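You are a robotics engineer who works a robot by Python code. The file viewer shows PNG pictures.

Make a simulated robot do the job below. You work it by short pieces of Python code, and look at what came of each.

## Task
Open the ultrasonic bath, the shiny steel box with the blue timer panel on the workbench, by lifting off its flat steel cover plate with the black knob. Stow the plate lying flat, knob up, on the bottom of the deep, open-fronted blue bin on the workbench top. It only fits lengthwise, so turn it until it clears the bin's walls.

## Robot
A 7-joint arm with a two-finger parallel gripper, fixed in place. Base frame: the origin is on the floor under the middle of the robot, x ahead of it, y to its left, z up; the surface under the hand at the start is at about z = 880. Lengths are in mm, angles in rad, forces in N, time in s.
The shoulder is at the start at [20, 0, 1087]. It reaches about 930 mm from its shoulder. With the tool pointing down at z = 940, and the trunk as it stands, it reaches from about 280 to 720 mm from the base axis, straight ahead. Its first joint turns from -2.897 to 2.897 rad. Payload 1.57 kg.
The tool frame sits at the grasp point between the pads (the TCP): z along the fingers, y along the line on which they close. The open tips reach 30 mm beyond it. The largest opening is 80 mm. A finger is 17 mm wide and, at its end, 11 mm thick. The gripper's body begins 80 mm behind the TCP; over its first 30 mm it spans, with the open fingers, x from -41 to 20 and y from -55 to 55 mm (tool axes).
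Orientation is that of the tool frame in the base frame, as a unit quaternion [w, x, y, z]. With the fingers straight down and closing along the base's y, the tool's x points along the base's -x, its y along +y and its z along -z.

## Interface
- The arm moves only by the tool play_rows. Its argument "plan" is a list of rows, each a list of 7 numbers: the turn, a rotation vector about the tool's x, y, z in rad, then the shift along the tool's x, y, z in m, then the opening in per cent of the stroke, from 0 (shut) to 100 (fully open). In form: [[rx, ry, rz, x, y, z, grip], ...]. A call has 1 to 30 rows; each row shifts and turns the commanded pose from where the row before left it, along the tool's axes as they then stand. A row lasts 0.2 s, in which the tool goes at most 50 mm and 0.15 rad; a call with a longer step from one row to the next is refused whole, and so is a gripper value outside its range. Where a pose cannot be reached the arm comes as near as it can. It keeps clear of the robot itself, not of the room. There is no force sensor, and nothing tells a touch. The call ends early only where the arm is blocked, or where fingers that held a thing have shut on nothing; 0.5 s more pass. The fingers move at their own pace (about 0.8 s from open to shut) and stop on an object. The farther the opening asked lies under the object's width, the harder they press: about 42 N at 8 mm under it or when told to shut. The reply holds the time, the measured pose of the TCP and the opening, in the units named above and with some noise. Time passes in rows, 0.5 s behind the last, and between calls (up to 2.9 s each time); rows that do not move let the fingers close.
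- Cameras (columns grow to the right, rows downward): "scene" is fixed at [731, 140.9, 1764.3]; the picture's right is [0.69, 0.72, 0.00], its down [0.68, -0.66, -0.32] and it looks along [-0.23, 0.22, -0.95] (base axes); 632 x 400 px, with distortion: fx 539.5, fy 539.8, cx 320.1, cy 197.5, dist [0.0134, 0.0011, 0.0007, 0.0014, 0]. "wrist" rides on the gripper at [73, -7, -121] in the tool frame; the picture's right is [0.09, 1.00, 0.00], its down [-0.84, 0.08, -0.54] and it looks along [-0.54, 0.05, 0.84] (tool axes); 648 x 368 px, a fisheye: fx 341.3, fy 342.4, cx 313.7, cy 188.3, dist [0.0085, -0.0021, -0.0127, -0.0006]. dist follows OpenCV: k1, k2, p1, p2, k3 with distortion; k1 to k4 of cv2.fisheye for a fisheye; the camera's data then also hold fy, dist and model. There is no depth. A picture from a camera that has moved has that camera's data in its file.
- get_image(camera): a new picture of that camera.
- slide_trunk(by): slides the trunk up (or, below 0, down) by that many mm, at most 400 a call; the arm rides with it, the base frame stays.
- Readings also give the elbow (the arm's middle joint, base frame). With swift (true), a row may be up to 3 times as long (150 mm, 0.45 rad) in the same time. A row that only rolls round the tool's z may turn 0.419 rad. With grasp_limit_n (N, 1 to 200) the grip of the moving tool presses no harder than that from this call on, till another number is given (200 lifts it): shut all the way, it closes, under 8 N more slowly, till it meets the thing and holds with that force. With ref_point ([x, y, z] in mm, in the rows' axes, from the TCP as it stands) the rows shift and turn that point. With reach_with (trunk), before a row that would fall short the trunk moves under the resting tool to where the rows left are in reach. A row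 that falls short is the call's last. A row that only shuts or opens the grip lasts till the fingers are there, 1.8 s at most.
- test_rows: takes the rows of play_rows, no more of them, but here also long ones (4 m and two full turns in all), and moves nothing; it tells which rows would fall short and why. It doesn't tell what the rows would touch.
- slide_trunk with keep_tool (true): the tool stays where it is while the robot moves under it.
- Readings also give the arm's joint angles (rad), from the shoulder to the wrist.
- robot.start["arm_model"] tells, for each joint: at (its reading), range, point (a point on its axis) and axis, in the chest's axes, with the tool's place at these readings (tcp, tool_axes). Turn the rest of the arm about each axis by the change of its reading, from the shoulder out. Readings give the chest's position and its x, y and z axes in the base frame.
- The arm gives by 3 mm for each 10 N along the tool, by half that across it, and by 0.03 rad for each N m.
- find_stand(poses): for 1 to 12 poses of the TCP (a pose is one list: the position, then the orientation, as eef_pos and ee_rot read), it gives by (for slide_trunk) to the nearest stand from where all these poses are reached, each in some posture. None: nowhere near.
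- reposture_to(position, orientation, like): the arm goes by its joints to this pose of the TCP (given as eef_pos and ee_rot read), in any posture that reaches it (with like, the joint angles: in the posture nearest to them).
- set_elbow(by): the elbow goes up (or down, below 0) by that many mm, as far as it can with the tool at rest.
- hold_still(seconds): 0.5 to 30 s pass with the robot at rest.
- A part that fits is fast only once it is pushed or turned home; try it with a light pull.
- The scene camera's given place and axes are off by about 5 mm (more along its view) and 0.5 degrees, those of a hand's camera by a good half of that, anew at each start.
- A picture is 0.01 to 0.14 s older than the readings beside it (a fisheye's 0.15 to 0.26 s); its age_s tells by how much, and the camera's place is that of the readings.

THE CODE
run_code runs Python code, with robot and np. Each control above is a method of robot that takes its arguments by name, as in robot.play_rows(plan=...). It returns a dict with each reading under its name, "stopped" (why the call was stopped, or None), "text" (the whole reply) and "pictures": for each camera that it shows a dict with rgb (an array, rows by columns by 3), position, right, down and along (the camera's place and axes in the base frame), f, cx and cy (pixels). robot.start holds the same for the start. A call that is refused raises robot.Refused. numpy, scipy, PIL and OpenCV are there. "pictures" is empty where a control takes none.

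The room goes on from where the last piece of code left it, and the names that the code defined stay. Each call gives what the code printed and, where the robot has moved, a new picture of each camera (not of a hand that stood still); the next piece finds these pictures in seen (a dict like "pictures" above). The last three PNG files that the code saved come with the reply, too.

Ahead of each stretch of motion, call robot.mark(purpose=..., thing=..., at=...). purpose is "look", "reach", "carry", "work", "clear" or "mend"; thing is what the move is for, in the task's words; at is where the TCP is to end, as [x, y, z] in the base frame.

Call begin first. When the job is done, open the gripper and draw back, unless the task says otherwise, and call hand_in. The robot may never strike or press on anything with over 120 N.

Request:
begin()

```text
The code runs in /workdir/runs/start0.
clock: 0.0
eef_pos: [440.4, 145.7, 1206.9]
ee_rot: [0.001, 0.0, 1.0, 0.0]
gripper_width: 79.9
joint angles: [-0.237, 0.197, 0.115, 1.485, -0.023, 1.461, 0.354]
elbow: [120.0, 28.0, 1434.7]
trunk travel left (down, up): [-267.0, 213.0]
chest position: [0.4, 0.2, 1087.6]
chest axes: [[1.0, 0.0, 0.0], [0.0, 1.0, 0.0], [0.0, 0.0, 1.0]]
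at 0 s; pictures: scene, wrist
```

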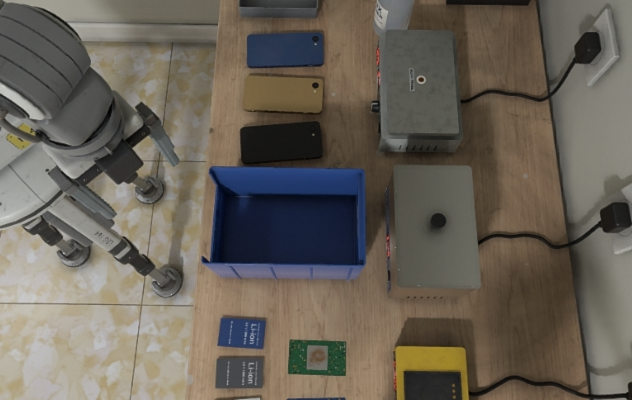

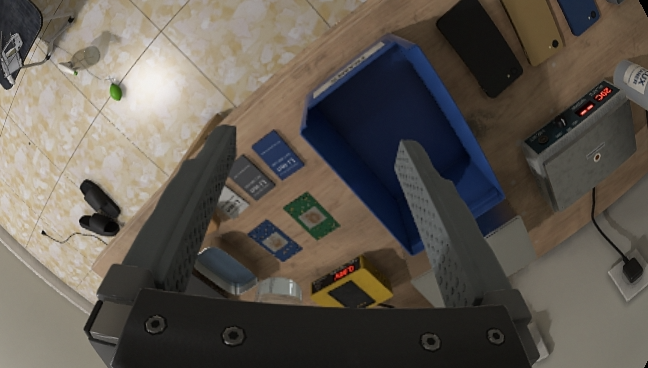

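```python
import numpy as np, cv2
from PIL import Image
s=robot.start
print({k:v for k,v in s.items() if k not in('pictures',)})
for c,p in s['pictures'].items():
    print(c,{k:v for k,v in p.items() if k!='rgb'})
sc=s['pictures']['scene']['rgb']
Image.fromarray(sc).resize((1896,1200),Image.LANCZOS).save('a.png')
Image.fromarray(sc[140:320,180:500]).resize((1920,1080),Image.LANCZOS).save('b.png')
Image.fromarray(s['pictures']['wrist']['rgb']).resize((1944,1104),Image.LANCZOS).save('c.png')
```

```text
{'stopped': None, 'text': 'clock: 0.0\neef_pos: [440.4, 145.7, 1206.9]\nee_rot: [0.001, 0.0, 1.0, 0.0]\ngripper_width: 79.9\njoint angles: [-0.237, 0.197, 0.115, 1.485, -0.023, 1.461, 0.354]\nelbow: [120.0, 28.0, 1434.7]\ntrunk travel left (down, up): [-267.0, 213.0]\nchest position: [0.4, 0.2, 1087.6]\nchest axes: [[1.0, 0.0, 0.0], [0.0, 1.0, 0.0], [0.0, 0.0, 1.0]]', 'clock': 0.0, 'eef_pos': [440.4, 145.7, 1206.9], 'ee_rot': [0.001, 0.0, 1.0, 0.0], 'gripper_width': 79.9, 'joint angles': [-0.237, 0.197, 0.115, 1.485, -0.023, 1.461, 0.354], 'elbow': [120.0, 28.0, 1434.7], 'trunk travel left (down, up)': [-267.0, 213.0], 'chest position': [0.4, 0.2, 1087.6], 'chest axes': [[1.0, 0.0, 0.0], [0.0, 1.0, 0.0], [0.0, 0.0, 1.0]], 'arm_model': {'at': [-0.23771, 0.1967, 0.11554, 1.48562, -0.02269, 1.46049, 0.3536], 'range': [[-2.86234, 2.86234], [-1.46608, 2.05949], [-2.56563, 2.56563], [0.03491, 2.56563], [-2.86234, 2.86234], [-2.00713, 2.00713], [-3.00197, 3.00197]], 'point': [[20.0, 0.0, -140.0], [20.0, 0.0, 0.0], [40.5, 5.0, 105.9], [119.8, 28.3, 346.4], [225.1, 66.3, 368.4], [440.7, 145.8, 343.0], [440.7, 145.8, 273.0]], 'axis': [[0.0, 0.0, -1.0], [-0.2356, 0.9719, 0.0], [0.1899, 0.046, 0.9807], [-0.3438, 0.9388, 0.0225], [0.9324, 0.3441, -0.1101], [-0.3462, 0.9381, 0.0], [0.0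, 0.0, -1.0]], 'slides': [False, False, False, False, False, False, False], 'tcp': [440.7, 145.8, 118.0], 'tool_axes': [[-1.0, 0.0, 0.0], [0.0, 1.0, 0.0], [0.0, 0.0, -1.0]]}}
scene {'position': array([ 731. ,  140.9, 1764.3]), 'right': array([0.6917, 0.7222, 0.    ]), 'down': array([ 0.6847, -0.6558, -0.3178]), 'along': array([-0.2295,  0.2198, -0.9481]), 'f': 539.5, 'cx': 320.1, 'cy': 197.5, 'fy': 539.8, 'dist': array([0.0134, 0.0011, 0.0007, 0.0014, 0.    ]), 'model': 'radial', 'age_s': 0.09}
wrist {'position': array([ 367.8,  138.8, 1325.6]), 'right': array([-9.220e-02,  9.958e-01,  6.000e-04]), 'down': array([0.8373, 0.0772, 0.5413]), 'along': array([ 0.5389,  0.0504, -0.8409]), 'f': 341.3, 'cx': 313.7, 'cy': 188.3, 'fy': 342.4, 'dist': array([ 0.0085, -0.0021, -0.0127, -0.0006]), 'model': 'fisheye', 'age_s': 0.239}
at 0 s; pictures: a.png, b.png, c.png
```

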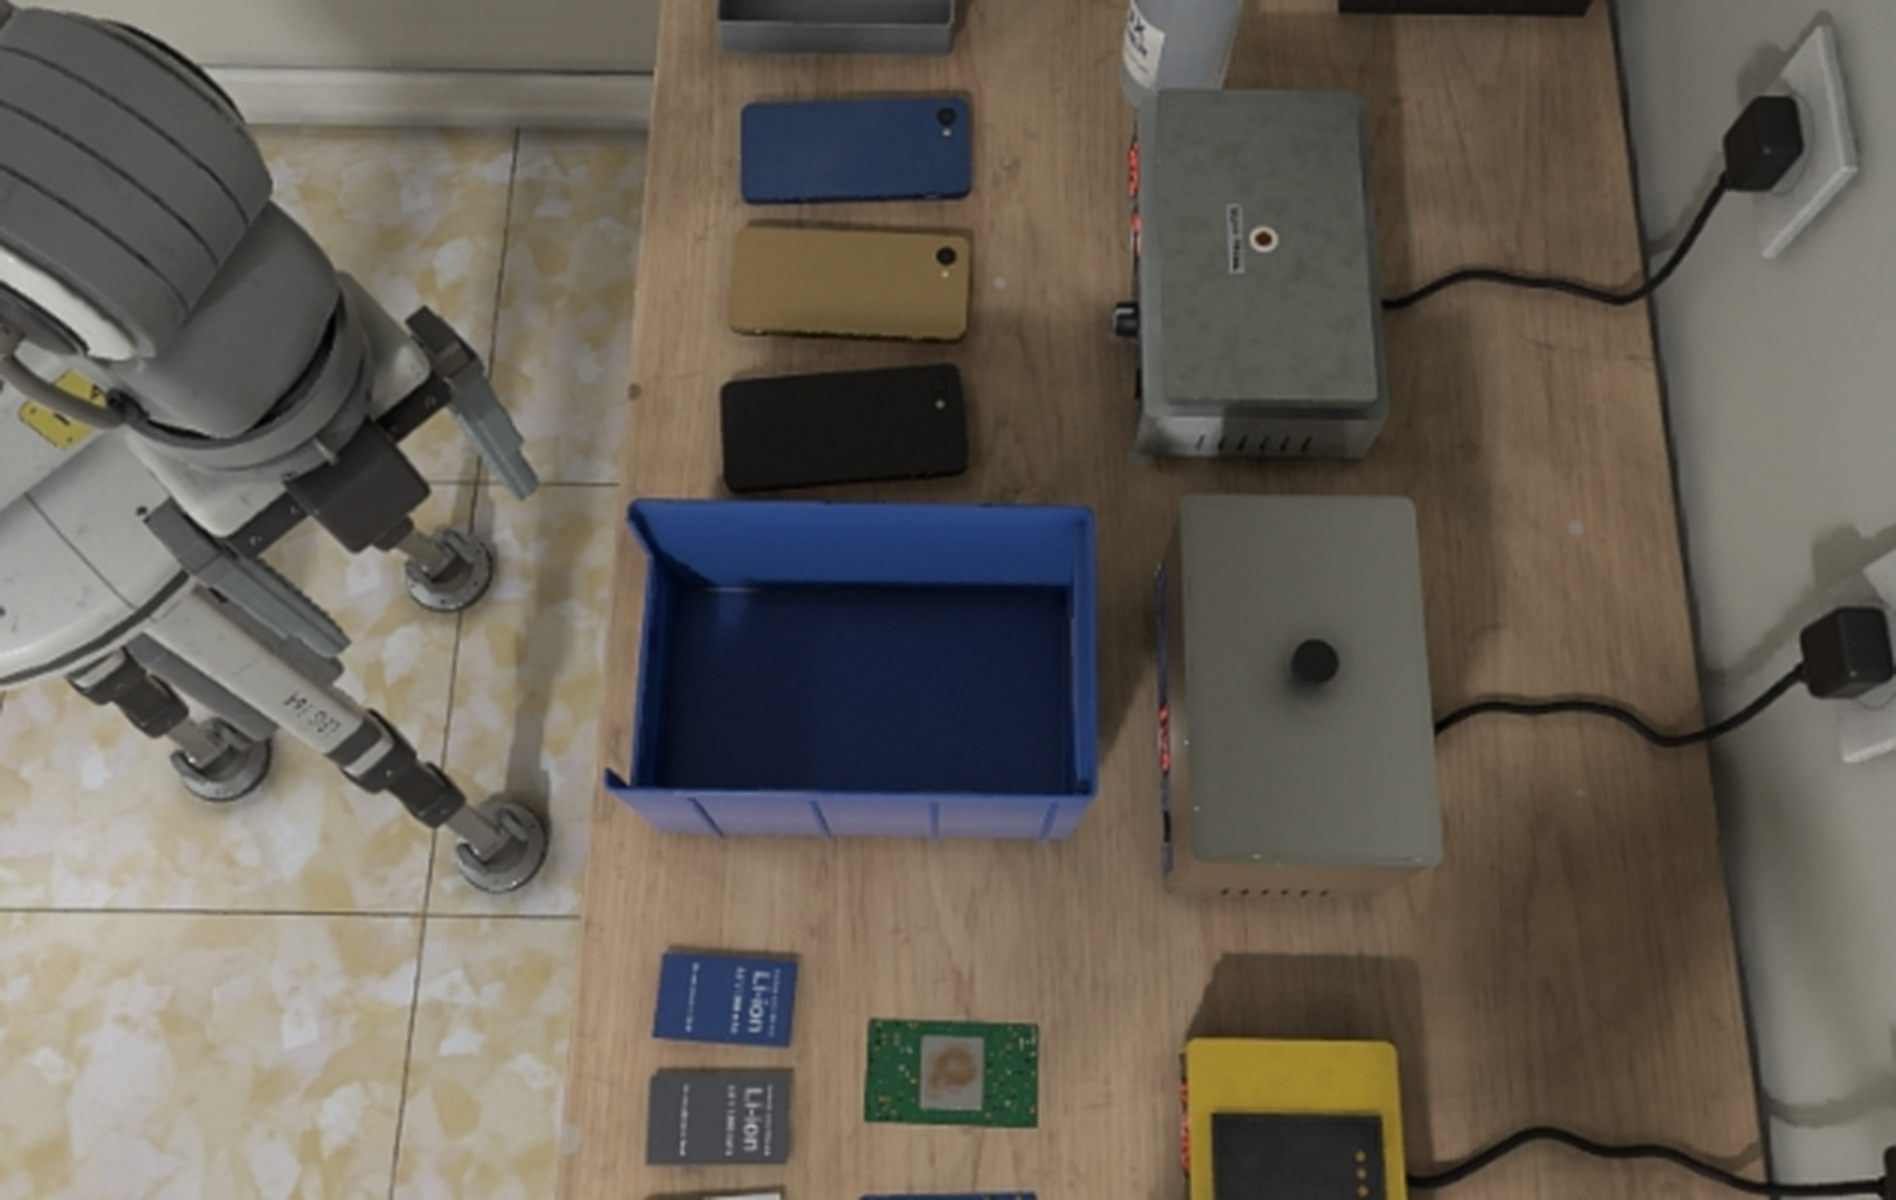

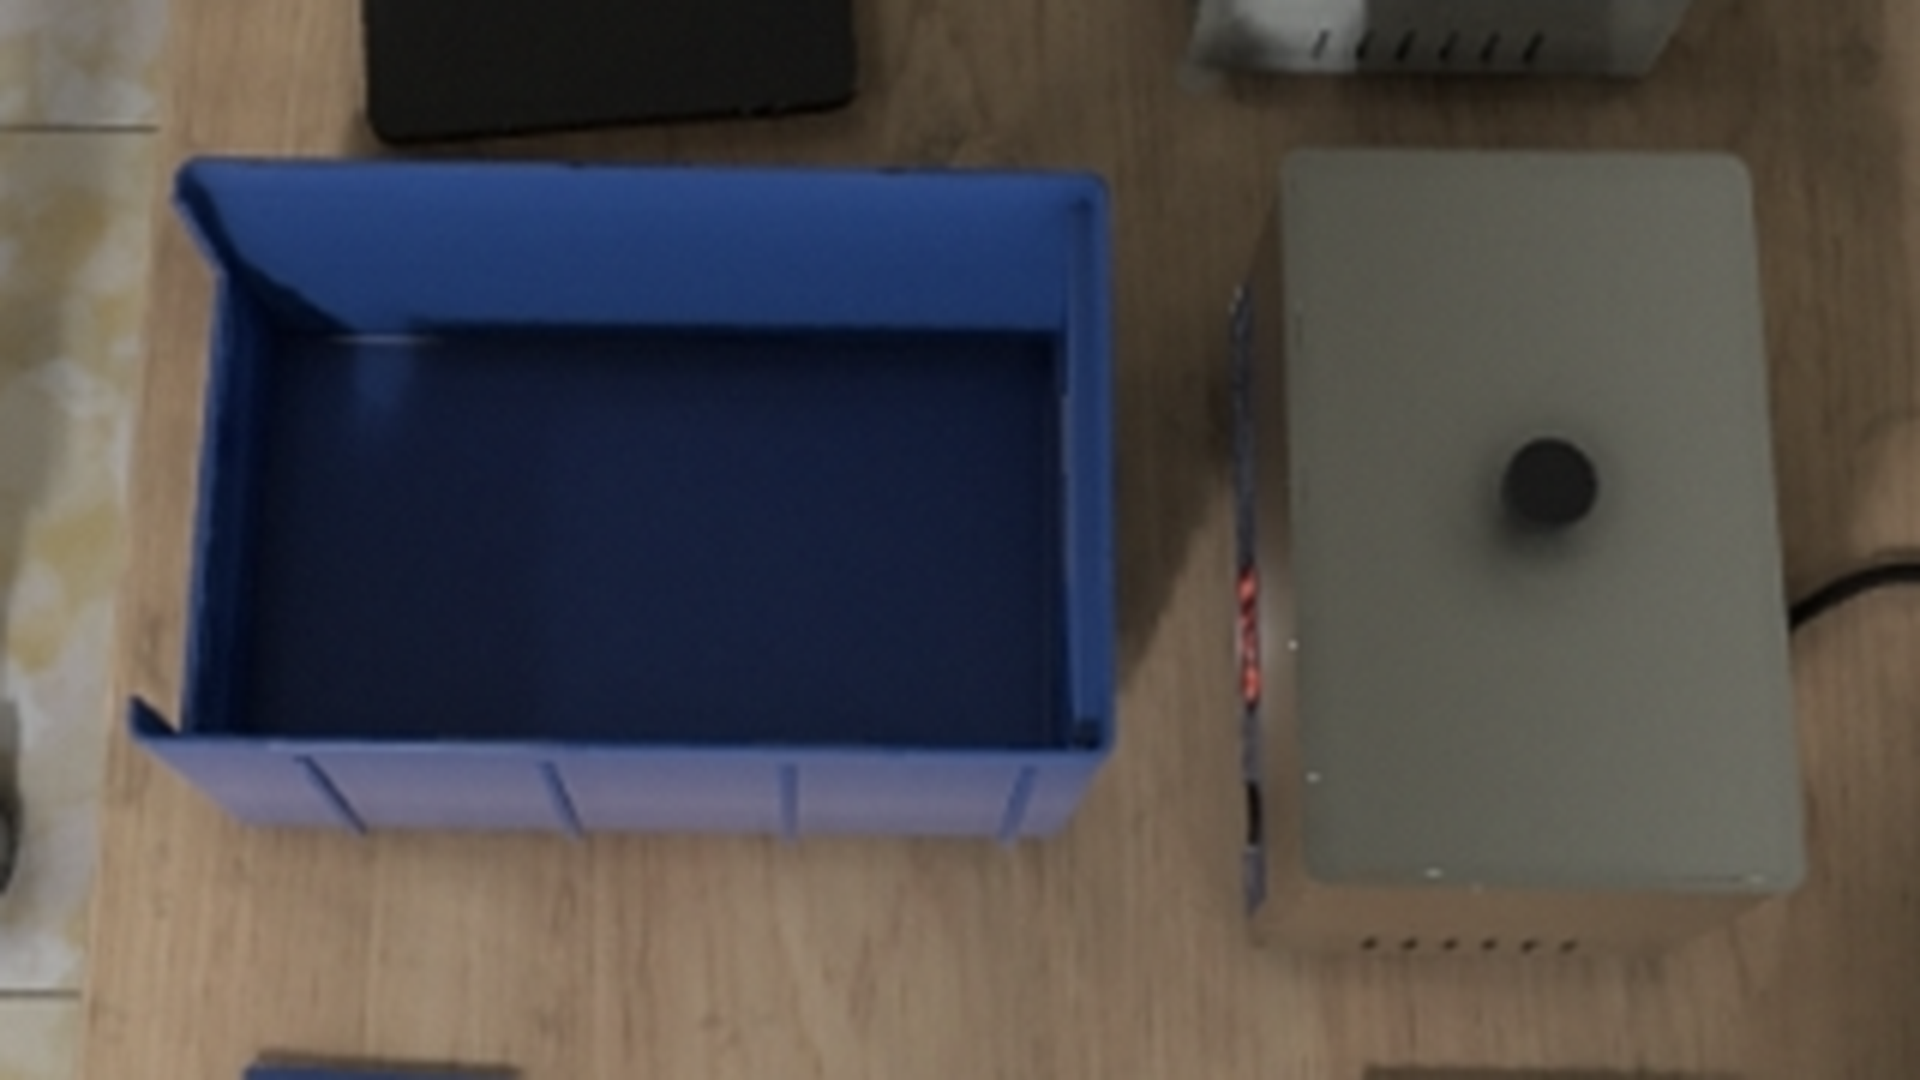

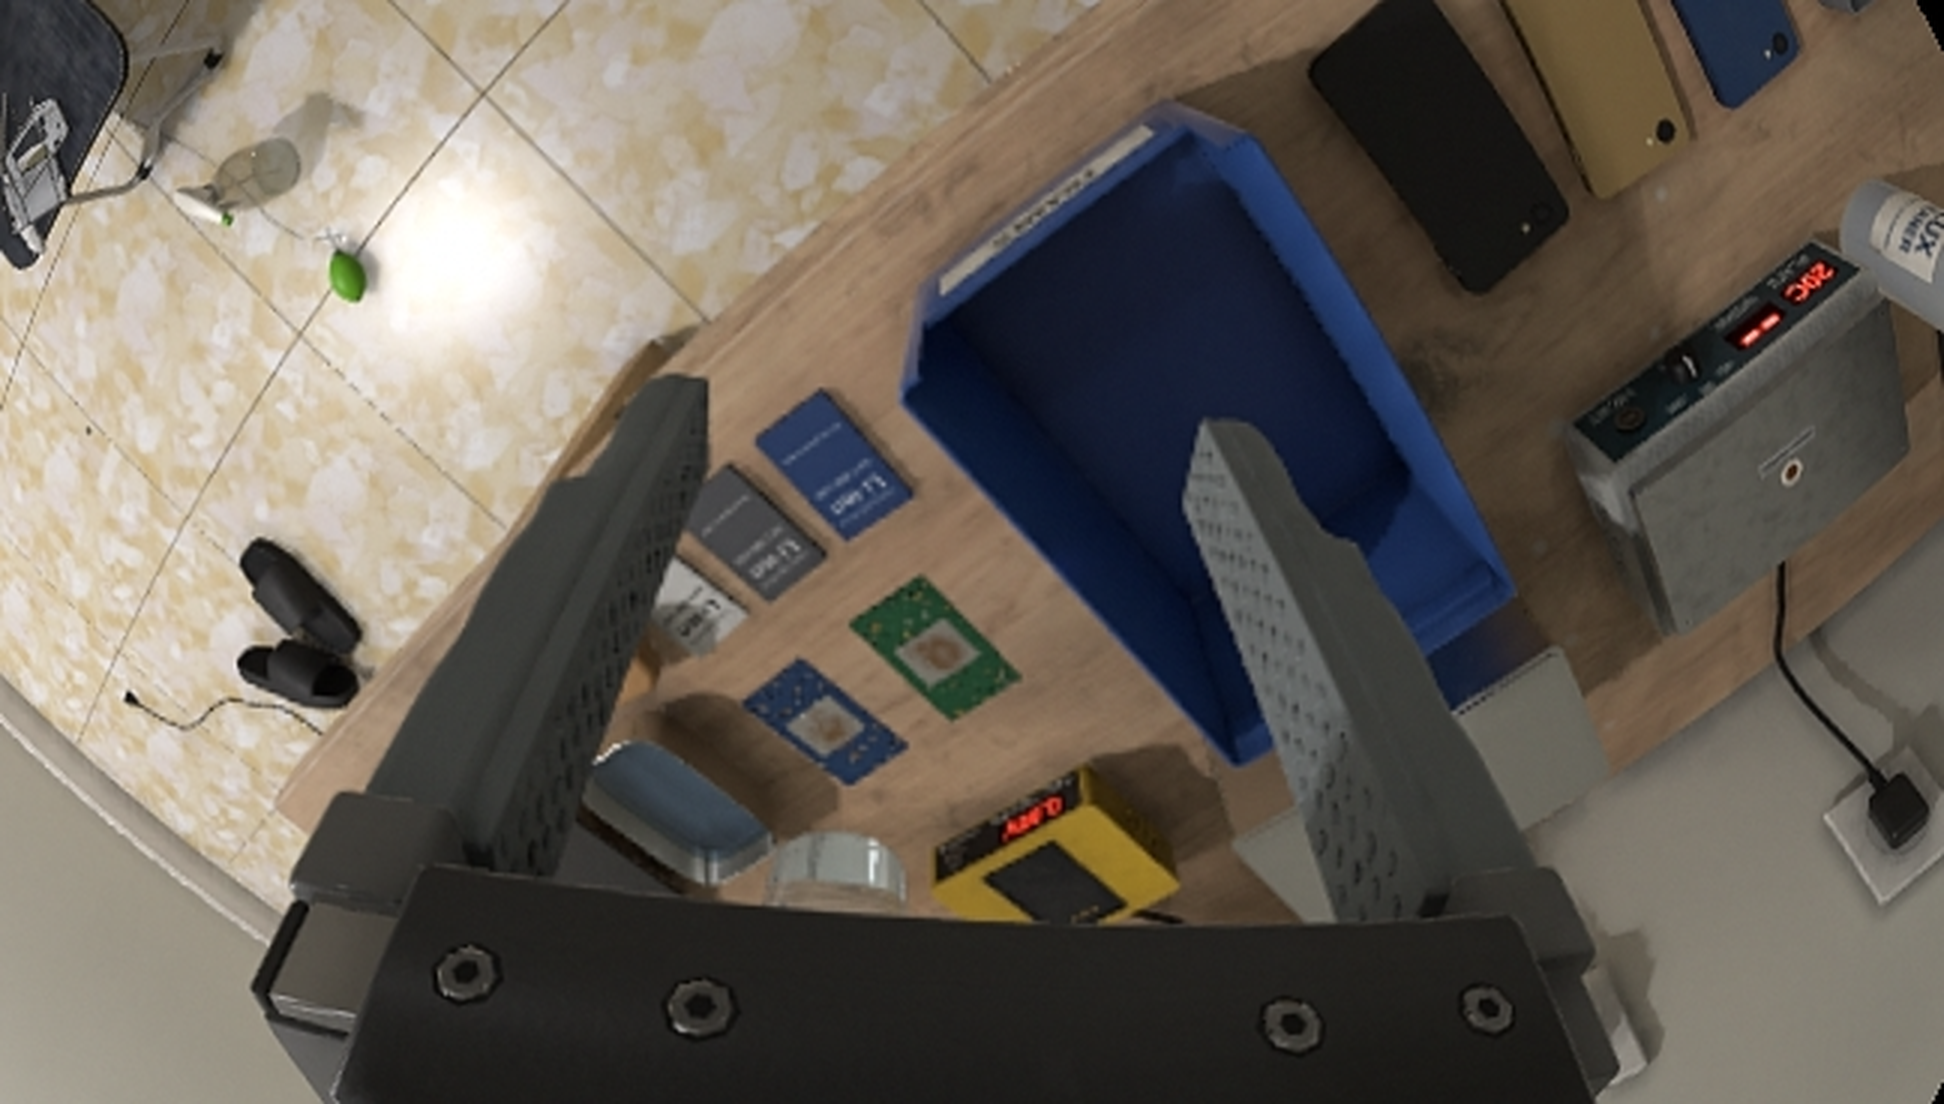

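```python
from scipy.spatial.transform import Rotation as R
from scipy.optimize import least_squares
def grab(cam,n=8):
    ps=[robot.get_image(camera=cam)['pictures'][cam] for _ in range(n)]
    p=dict(ps[-1]); p['rgb']=np.mean([q['rgb'].astype(float) for q in ps],0)
    for k in('position','right','down','along'): p[k]=np.mean([q[k] for q in ps],0)
    return p
def KD(p):
    return np.array([[p['f'],0,p['cx']],[0,p['fy'],p['cy']],[0,0,1.]]),np.array(p['dist'],float)
def Rm(p):
    M=np.array([p['right'],p['down'],p['along']]).T
    u,_,vt=np.linalg.svd(M); return u@vt
def ray(p,uv):
    K,D=KD(p); a=np.array([[uv]],float)
    n=(cv2.fisheye.undistortPoints(a,K,D) if p['model']=='fisheye' else cv2.undistortPoints(a,K,D))[0,0]
    d=Rm(p)@np.array([n[0],n[1],1]); return np.array(p['position'],float),d/np.linalg.norm(d)
def atz(p,uv,z):
    o,d=ray(p,uv); return o+d*(z-o[2])/d[2]
def proj(p,P):
    K,D=KD(p); X=(np.atleast_2d(np.array(P,float))-p['position'])@Rm(p)
    if p['model']=='fisheye': return cv2.fisheye.projectPoints(X[None],np.zeros(3),np.zeros(3),K,D)[0][0]
    return cv2.projectPoints(X,np.zeros(3),np.zeros(3),K,D)[0][:,0]
def tri(*obs):
    A=np.zeros((3,3));b=np.zeros(3);rs=[ray(p,uv) for p,uv in obs]
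    for o,d in rs:
        M=np.eye(3)-np.outer(d,d);A+=M;b+=M@o
    X=np.linalg.solve(A,b)
    return X.round(1),[round(float(np.linalg.norm(np.cross(X-o,d))),1) for o,d in rs]
def crop(p,x0,y0,x1,y1,k,name,gamma=1,pts=None,lines=None):
    im=np.clip(p['rgb'][y0:y1,x0:x1]/255.,0,1)**gamma*255
    im=cv2.resize(im.astype(np.float32),None,fx=k,fy=k,interpolation=cv2.INTER_CUBIC).clip(0,255).astype(np.uint8).copy()
    T=lambda u:(int(round((u[0]-x0+.5)*k-.5)),int(round((u[1]-y0+.5)*k-.5)))
    for x in range((x0//10+1)*10,x1,10):
        cv2.line(im,T((x,y0)),(T((x,y0))[0],14),(255,255,0),1)
        if x%20==0: cv2.putText(im,str(x),(T((x,y0))[0]-14,28),0,.45,(255,255,0),1)
    for y in range((y0//10+1)*10,y1,10):
        cv2.line(im,T((x0,y)),(14,T((x0,y))[1]),(255,255,0),1)
        if y%20==0: cv2.putText(im,str(y),(16,T((x0,y))[1]+4),0,.45,(255,255,0),1)
    if pts is not None:
        for u in proj(p,pts): cv2.circle(im,T(u),3,(255,0,0),-1)
    if lines is not None:
        for L in lines:
            L=np.array(L,float)
            for a,b in zip(L[:-1],L[1:]):
                us=proj(p,np.linspace(a,b,12))
                for u,v in zip(us[:-1],us[1:]): cv2.line(im,T(u),T(v),(0,255,0),1,cv2.LINE_AA)
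    Image.fromarray(im).save(name)
S0=grab('scene');W0=grab('wrist')
print(robot.get_image(camera='scene')['text'])
crop(S0,190,155,380,290,9,'a.png',.6)
crop(S0,370,150,500,310,8,'b.png',.7)
crop(W0,285,20,560,320,4,'c.png',.6)
```

```text
taken
at 0 s; pictures: a.png, b.png, c.png
```

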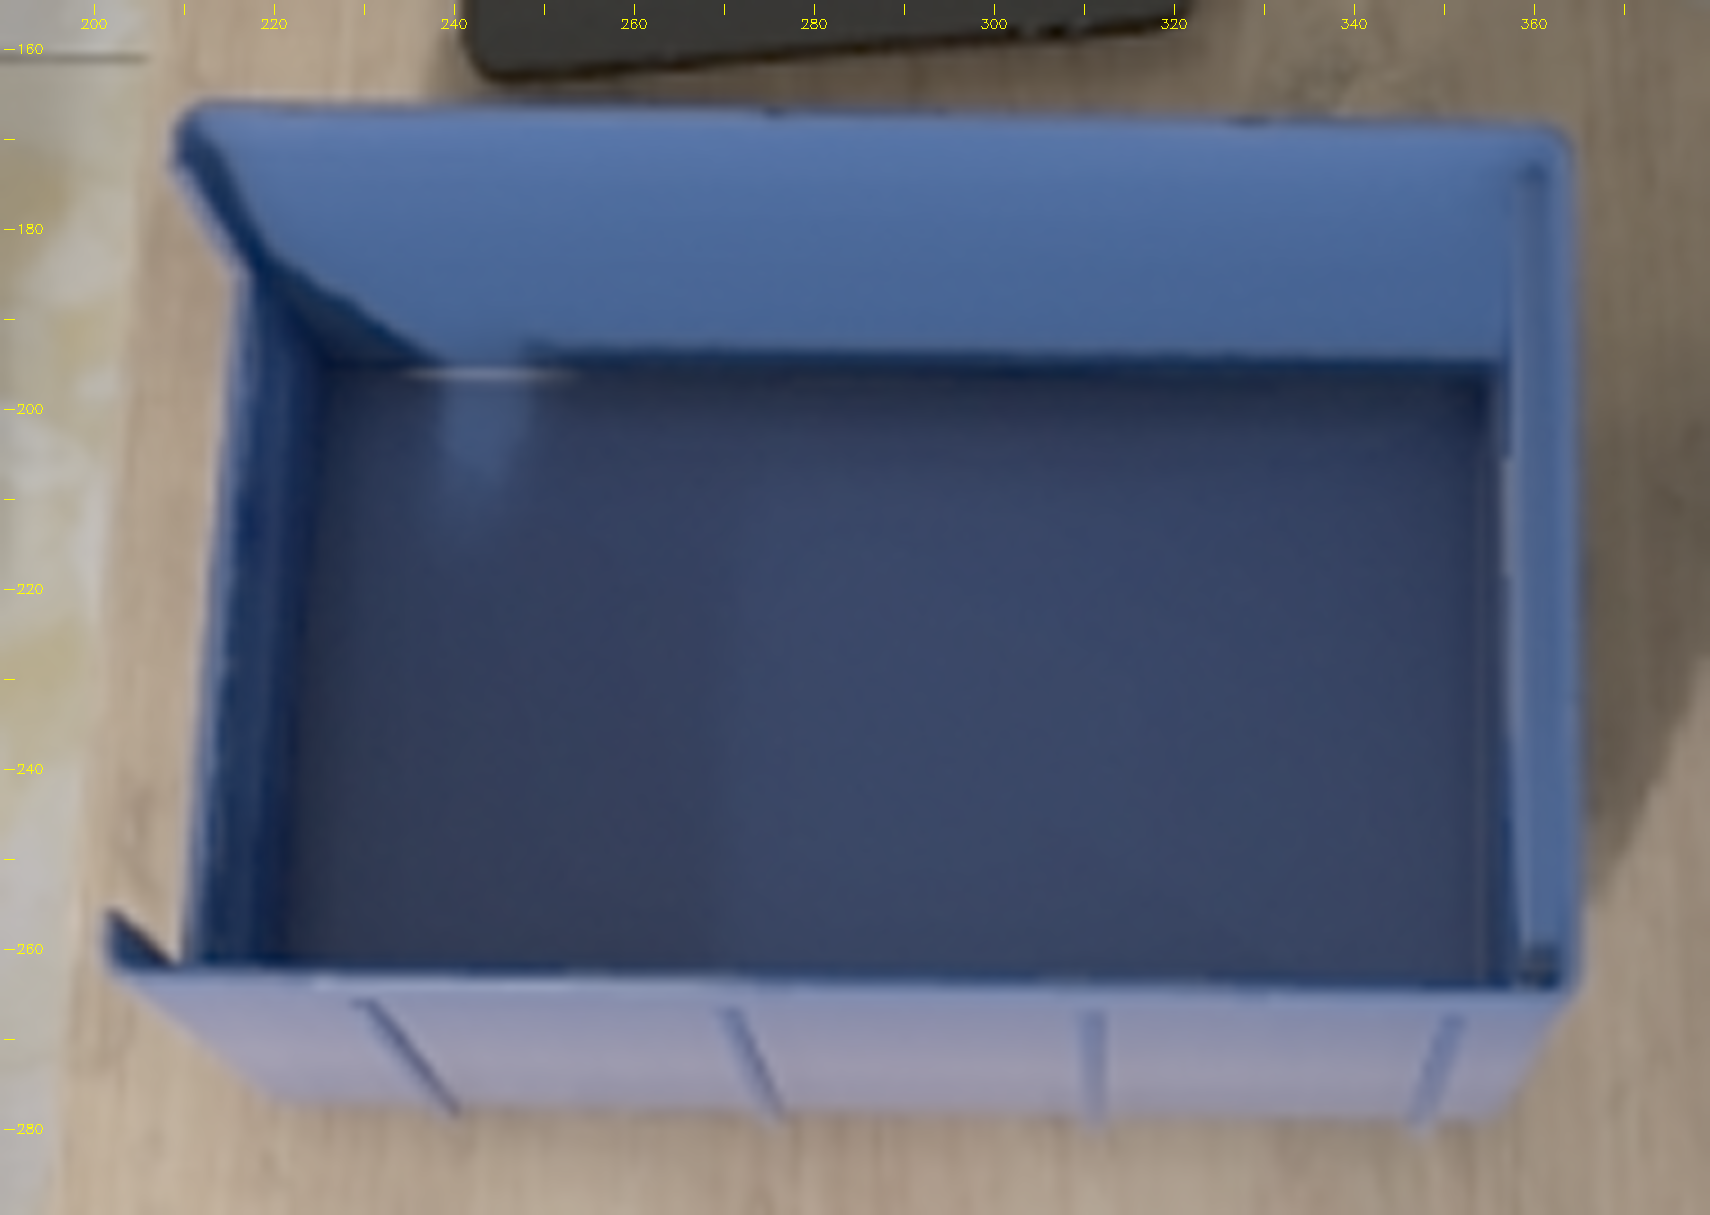

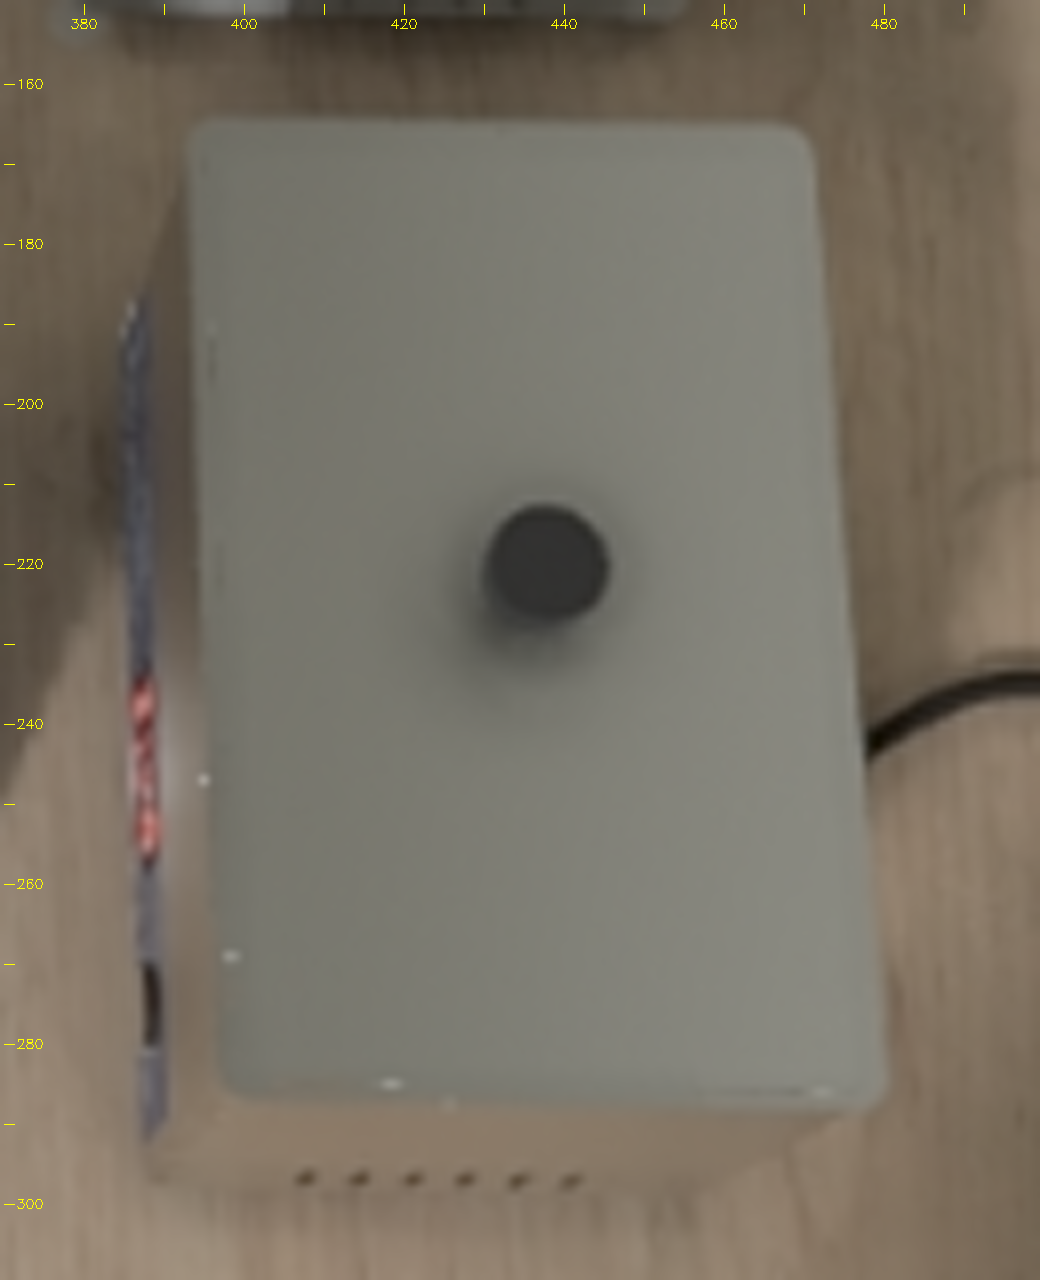

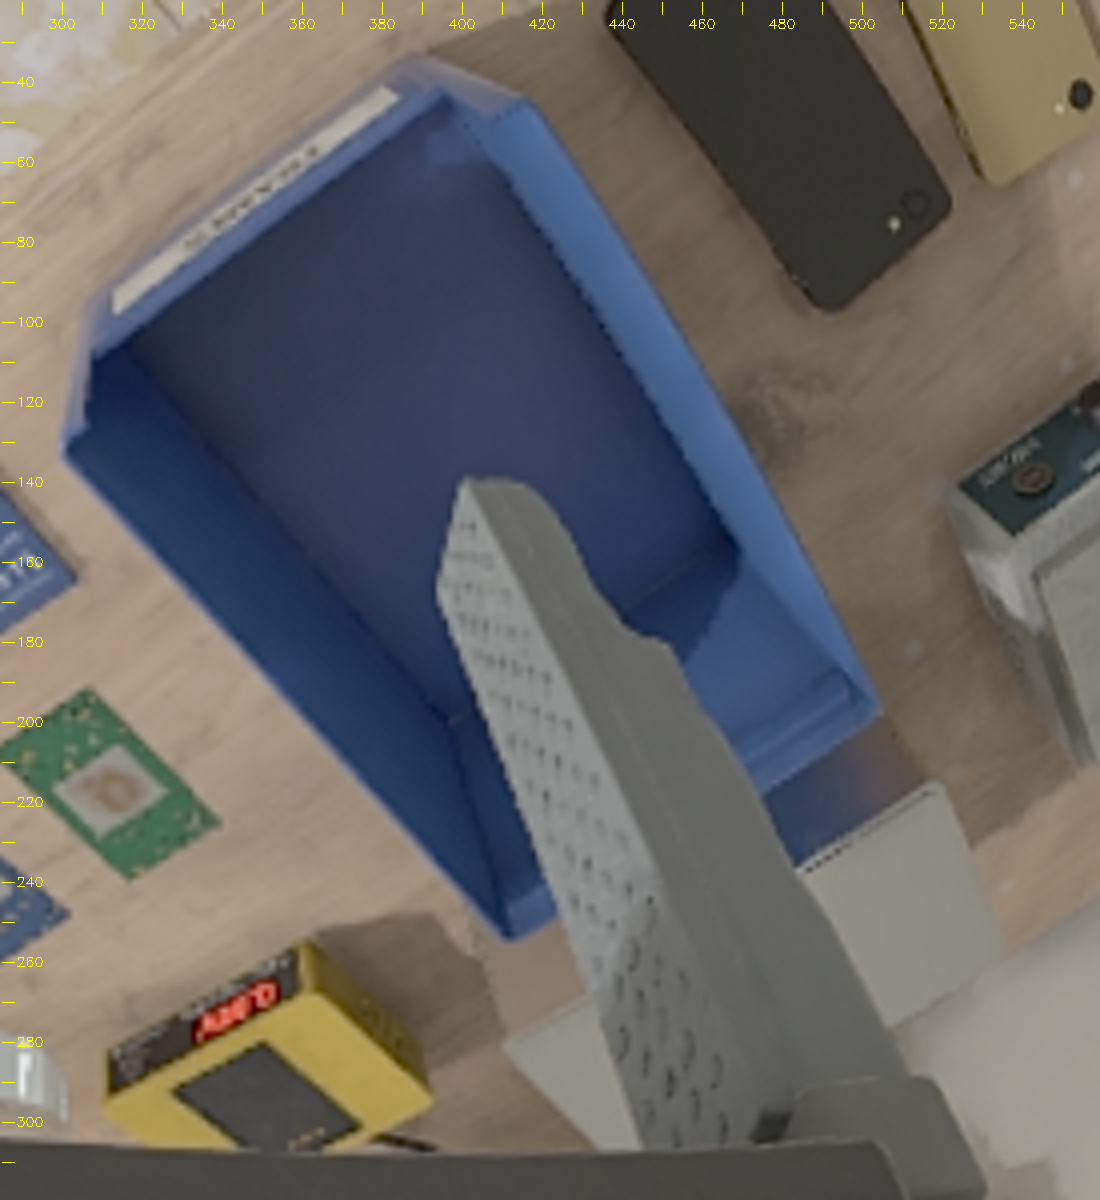

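```python
pairs={
'bin front far top':((210,166),(416.5,44)),
'bin front near top':((201,262.5),(300,133)),
'bin back far top':((364.5,168.5),(505,197.5)),
'bin back near top':((365.5,265.5),(412,255.5)),
'bin floor back far':((355,197),(469.5,157)),
'lid front far':((393,164.3),(519,214.5)),
'lid front near':((397,286.5),(409.5,281)),
'lid back far':((470.7,165),(536.5,258)),
'pcb a':((289.3,339.3),(306.5,191.5)),
'pcb b':((346,340.7),(339.5,225.5)),
'pcb c':((345.3,375.5),(317,239.5)),
'phone flash':((313,134.5),(508,75.5)),
'phone2 flash':((314.7,91),(549.3,46.5)),
'dot':((421,79.5),(597,157)),
}
for k,(a,b) in pairs.items(): print(k,tri((S0,a),(W0,b)))
```

```text
bin front far top (array([ 402.2,  231.7, 1022.7]), [2.6, 2.6])
bin front near top (array([ 503.4,  132.4, 1015.8]), [5.6, 5.6])
bin back far top (array([ 561.2,  396. , 1011.1]), [0.8, 0.8])
bin back near top (array([ 665. ,  295. , 1007.8]), [2.5, 2.5])
bin floor back far (array([561.7, 385.7, 905.9]), [3.0, 3.0])
lid front far (array([ 585.9,  431.9, 1010.6]), [0.8, 0.8])
lid front near (array([ 716.3,  306.1, 1006.8]), [2.8, 2.8])
lid back far (array([ 667.6,  515.5, 1008.1]), [0.2, 0.2])
pcb a (array([654.9, 150.5, 888.4]), [4.1, 4.1])
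pcb b (array([717.9, 211.9, 886.8]), [2.4, 2.4])
pcb c (array([754. , 176.4, 884.2]), [4.1, 4.1])
phone flash (array([430.1, 412.1, 905.2]), [0.8, 0.8])
phone2 flash (array([371.1, 472. , 905.9]), [0.4, 0.4])
dot (array([503. , 595.4, 961.3]), [0.5, 0.5])
at 0 s; pictures: none, as the robot has not moved
```

```python
for z in (1000,1010):
    c=[atz(S0,u,z) for u in[(393,164.3),(470.7,165),(480.5,287.5),(397,286.5)]]
    print(z,np.round(c,1),np.mean(c,0),[round(np.linalg.norm(c[i]-c[(i+1)%4]),1) for i in range(4)],[round(np.degrees(np.arctan2(*(c[(i+1)%4]-c[i])[1::-1])),1) for i in range(4)])
for z in (1020,1030,1040,1050): print(z,atz(S0,(438,219.8),z), np.linalg.norm(atz(S0,(430.2,219.8),z)-atz(S0,(445.7,219.8),z)))
def toolR(az,lean):
    # fingers point down and toward azimuth az by lean; closing axis level
    R0=np.array([[-1,0,0],[0,1,0],[0,0,-1.]])
    return R.from_euler('z',az,degrees=True).as_matrix()@R.from_euler('y',-lean,degrees=True).as_matrix()@R0
def quat(M):
    q=R.from_matrix(M).as_quat(); return [q[3],q[0],q[1],q[2]]
def mat(q): return R.from_quat([q[1],q[2],q[3],q[0]]).as_matrix()
K=np.array([692,410,1025.])
for az in (46,38,31):
  for lean in (0,10,15,18,20,22,24,26,28,30):
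    M=toolR(az,lean);P=K-M[:,2]*20
    r=robot.find_stand(poses=[list(P)+quat(M)])
    print(az,lean,P.round(),r['text'])
crop(S0,0,0,200,240,5,'a.png',.7)
```

```text
1000 [[ 584.3  435.3 1000. ]
 [ 666.8  519.7 1000. ]
 [ 799.2  388.9 1000. ]
 [ 717.   304.8 1000. ]] [ 691.81152146  412.18635438 1000.        ] [np.float64(118.0), np.float64(186.1), np.float64(117.6), np.float64(186.0)] [np.float64(45.7), np.float64(-44.6), np.float64(-134.4), np.float64(135.5)]
1010 [[ 586.2  431.4 1010. ]
 [ 667.6  514.7 1010. ]
 [ 798.3  385.7 1010. ]
 [ 717.2  302.7 1010. ]] [ 692.32425833  408.63687964 1010.        ] [np.float64(116.5), np.float64(183.6), np.float64(116.1), np.float64(183.6)] [np.float64(45.7), np.float64(-44.6), np.float64(-134.4), np.float64(135.5)]
1020 [ 691.98939456  412.17744289 1020.        ] 22.16179201034339
1030 [ 692.51351931  408.53271035 1030.        ] 21.86403852370714
1040 [ 693.03764407  404.88797781 1040.        ] 21.56628503707081
1050 [ 693.56176882  401.24324527 1050.        ] 21.2685315504344
46 0 [ 692.  410. 1045.] by: None
46 10 [ 690.  408. 1045.] by: None
46 15 [ 688.  406. 1044.] by: None
46 18 [ 688.  406. 1044.] by: None
46 20 [ 687.  405. 1044.] by: None
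46 22 [ 687.  405. 1044.] by: None
46 24 [ 686.  404. 1043.] by: None
46 26 [ 686.  404. 1043.] by: None
46 28 [ 685.  403. 1043.] by: None
46 30 [ 685.  403. 1042.] by: None
38 0 [ 692.  410. 1045.] by: None
38 10 [ 689.  408. 1045.] by: None
38 15 [ 688.  407. 1044.] by: None
38 18 [ 687.  406. 1044.] by: None
38 20 [ 687.  406. 1044.] by: None
38 22 [ 686.  405. 1044.] by: None
38 24 [ 686.  405. 1043.] by: None
38 26 [ 685.  405. 1043.] by: None
38 28 [ 685.  404. 1043.] by: None
38 30 [ 684.  404. 1042.] by: 100.0
31 0 [ 692.  410. 1045.] by: None
31 10 [ 689.  408. 1045.] by: None
31 15 [ 688.  407. 1044.] by: None
31 18 [ 687.  407. 1044.] by: None
31 20 [ 686.  406. 1044.] by: None
31 22 [ 686.  406. 1044.] by: None
31 24 [ 685.  406. 1043.] by: None
31 26 [ 684.  405. 1043.] by: None
31 28 [ 684.  405. 1043.] by: None
31 30 [ 683.  405. 1042.] by: 100.0
at 0 s; pictures: scene, wrist, a.png
```

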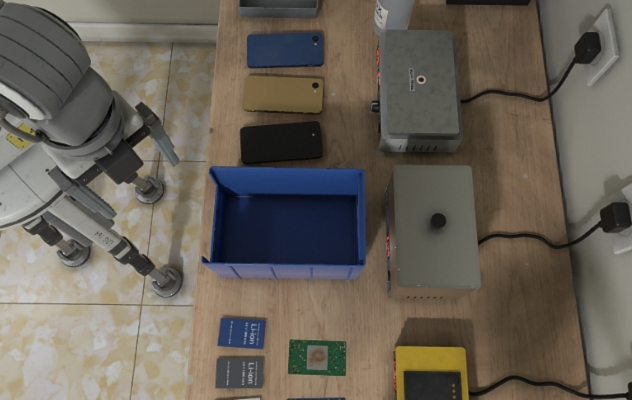

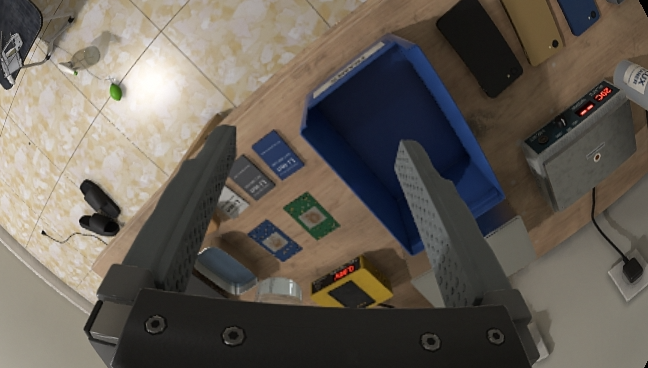

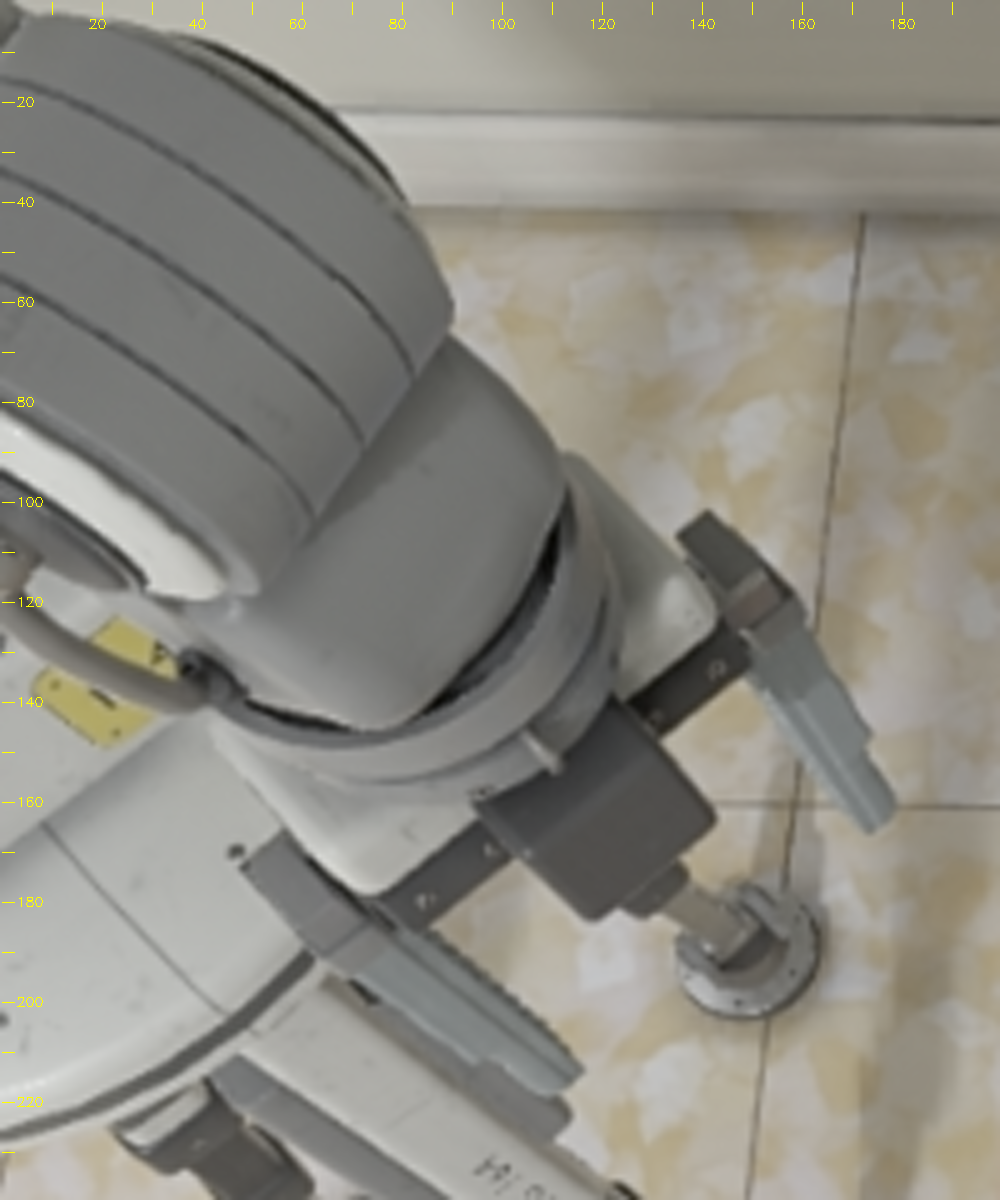

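```python
am=s['arm_model']
q0=np.array(am['at']);PT=np.array(am['point']);AX=np.array(am['axis']);AX/=np.linalg.norm(AX,axis=1)[:,None];RG=np.array(am['range'])
def fk(q,chest=(0.4,0.2,1087.6),full=False):
    M=np.eye(3);t=np.zeros(3);pts=[]
    for i in range(7):
        pts.append(M@PT[i]+t+chest)
        Ri=R.from_rotvec(AX[i]*(q[i]-q0[i])).as_matrix()
        t=t+M@(PT[i]-Ri@PT[i]);M=M@Ri
    P=M@np.array(am['tcp'])+t+chest;T=M@np.array(am['tool_axes']).T
    return (P,T,np.array(pts)) if full else (P,T)
for q4 in (0.035,.1,.15,.2,.25,.3,.35,.4,.5):
    q=q0.copy();q[3]=q4;_,_,p=fk(q,full=True);print(q4,np.linalg.norm(p[5]-p[1]))
def row(Pa,Ma,Pb,Mb,g):
    return list(R.from_matrix(Ma.T@Mb).as_rotvec())+list(Ma.T@(Pb-Pa)/1000)+[g]
P0=np.array(s['eef_pos']);M0=mat(s['ee_rot'])
for az in (46,31):
  for lean in (22,24,26,28,30,32,34,36,40):
    M=toolR(az,lean);P=K-M[:,2]*20
    r=robot.test_rows(plan=[row(P0,M0,P,M,60)])
    w=P-M[:,2]*225-np.array([20.4,0.2,1087.6])
    print(az,lean,P.round(),round(np.linalg.norm(w)),round(np.linalg.norm(w[:2])),r['text'], robot.find_stand(poses=[list(P)+quat(M)])['text'])
```

```text
0.035 701.1033497847392
0.1 702.5584973559705
0.15 703.1733783288115
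0.2 703.3491491502107
0.25 703.0856997064415
0.3 702.3831950386475
0.35 701.2420752424074
0.4 699.6630551999579
0.5 695.1955450628977
46 22 [ 687.  405. 1044.] 717 698 would fall short: row 1 (row 1: the arm is stretched; short by 24.0 mm and 0.052 rad; the last pose is in reach with the trunk moved by 100.0 mm; with reach_with the robot looks for a place from which the rows are in reach) by: None
46 24 [ 686.  404. 1043.] 709 691 would fall short: row 1 (row 1: the arm is stretched; short by 10.0 mm and 0.017 rad; the last pose is in reach with the trunk moved by 50.0 mm; with reach_with the robot looks for a place from which the rows are in reach) by: None
46 26 [ 686.  404. 1043.] 701 683 every row is in reach by: None
46 28 [ 685.  403. 1043.] 693 676 every row is in reach by: None
46 30 [ 685.  403. 1042.] 685 669 every row is in reach by: None
46 32 [ 685.  402. 1042.] 678 662 every row is in reach by: 100.0
46 34 [ 684.  402. 1042.] 670 655 every row is in reach by: 100.0
46 36 [ 684.  402. 1041.] 662 648 every row is in reach by: 100.0
46 40 [ 683.  401. 1040.] 648 636 every row is in reach by: 100.0
31 22 [ 686.  406. 1044.] 714 695 would fall short: row 1 (row 1: the arm is stretched; short by 19.0 mm and 0.035 rad; the last pose is in reach with the trunk moved by 50.0 mm; with reach_with the robot looks for a place from which the rows are in reach) by: None
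31 24 [ 685.  406. 1043.] 706 687 every row is in reach by: None
31 26 [ 684.  405. 1043.] 697 679 every row is in reach by: None
31 28 [ 684.  405. 1043.] 689 672 every row is in reach by: None
31 30 [ 683.  405. 1042.] 681 664 every row is in reach by: 100.0
31 32 [ 683.  405. 1042.] 673 657 every row is in reach by: 100.0
31 34 [ 682.  404. 1042.] 665 650 every row is in reach by: 100.0
31 36 [ 682.  404. 1041.] 657 643 every row is in reach by: 100.0
31 40 [ 681.  403. 1040.] 642 629 every row is in reach by: 100.0
at 0 s; pictures: scene, wrist
```

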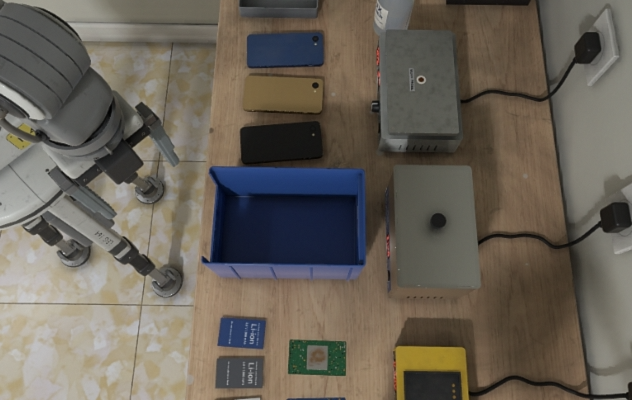

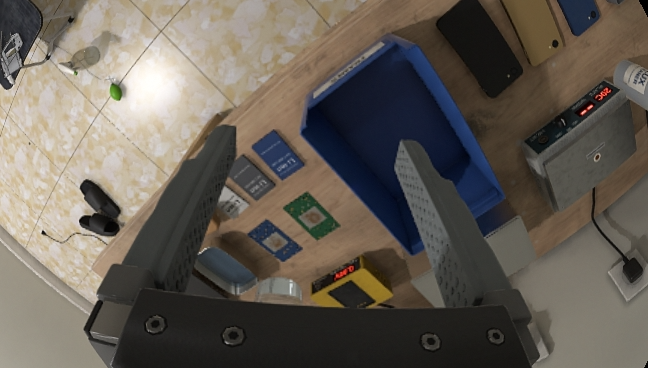

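```python
A=np.radians(45.5);U=np.array([np.cos(A),np.sin(A),0]);V=np.array([-np.sin(A),np.cos(A),0]);Z=np.array([0,0,1.])
def warp(p,z,u0,u1,v0,v1,k=1):
    uu,vv=np.meshgrid(np.arange(u0,u1,1/k),np.arange(v1,v0,-1/k))
    P=uu[...,None]*U+vv[...,None]*V+z*Z
    m=proj(p,P.reshape(-1,3)).reshape(uu.shape+(2,)).astype(np.float32)
    return cv2.remap(p['rgb'].astype(np.float32),m[...,0],m[...,1],cv2.INTER_CUBIC)
def sv(im,name,g=.7): Image.fromarray((np.clip(im/255,0,1)**g*255).astype(np.uint8)).save(name)
a=warp(S0,885,380,900,-520,200,1.6);b=warp(W0,885,380,900,-520,200,1.6)
sv(np.hstack([a,b]),'a.png')
def box(x0,x1,y0,y1,z0,z1,P,M):
    L=[[(x0,y0,z),(x1,y0,z),(x1,y1,z),(x0,y1,z),(x0,y0,z)] for z in(z0,z1)]+[[(x,y,z0),(x,y,z1)] for x in(x0,x1) for y in(y0,y1)]
    return [np.array(l)@M.T+P for l in L]
def handlines(P,M,w):
    return box(-41,20,-55,55,-110,-80,P,M)+box(-8.5,8.5,w/2,w/2+11,0,30,P,M)+box(-8.5,8.5,-w/2-11,-w/2,0,30,P,M)
crop(S0,0,60,200,240,6,'b.png',.7,lines=handlines(P0,M0,80),pts=[W0['position']])
crop(W0,60,90,600,368,3,'c.png',.6,lines=handlines(P0,M0,80))
```

```text
at 0 s; pictures: a.png, b.png, c.png
```

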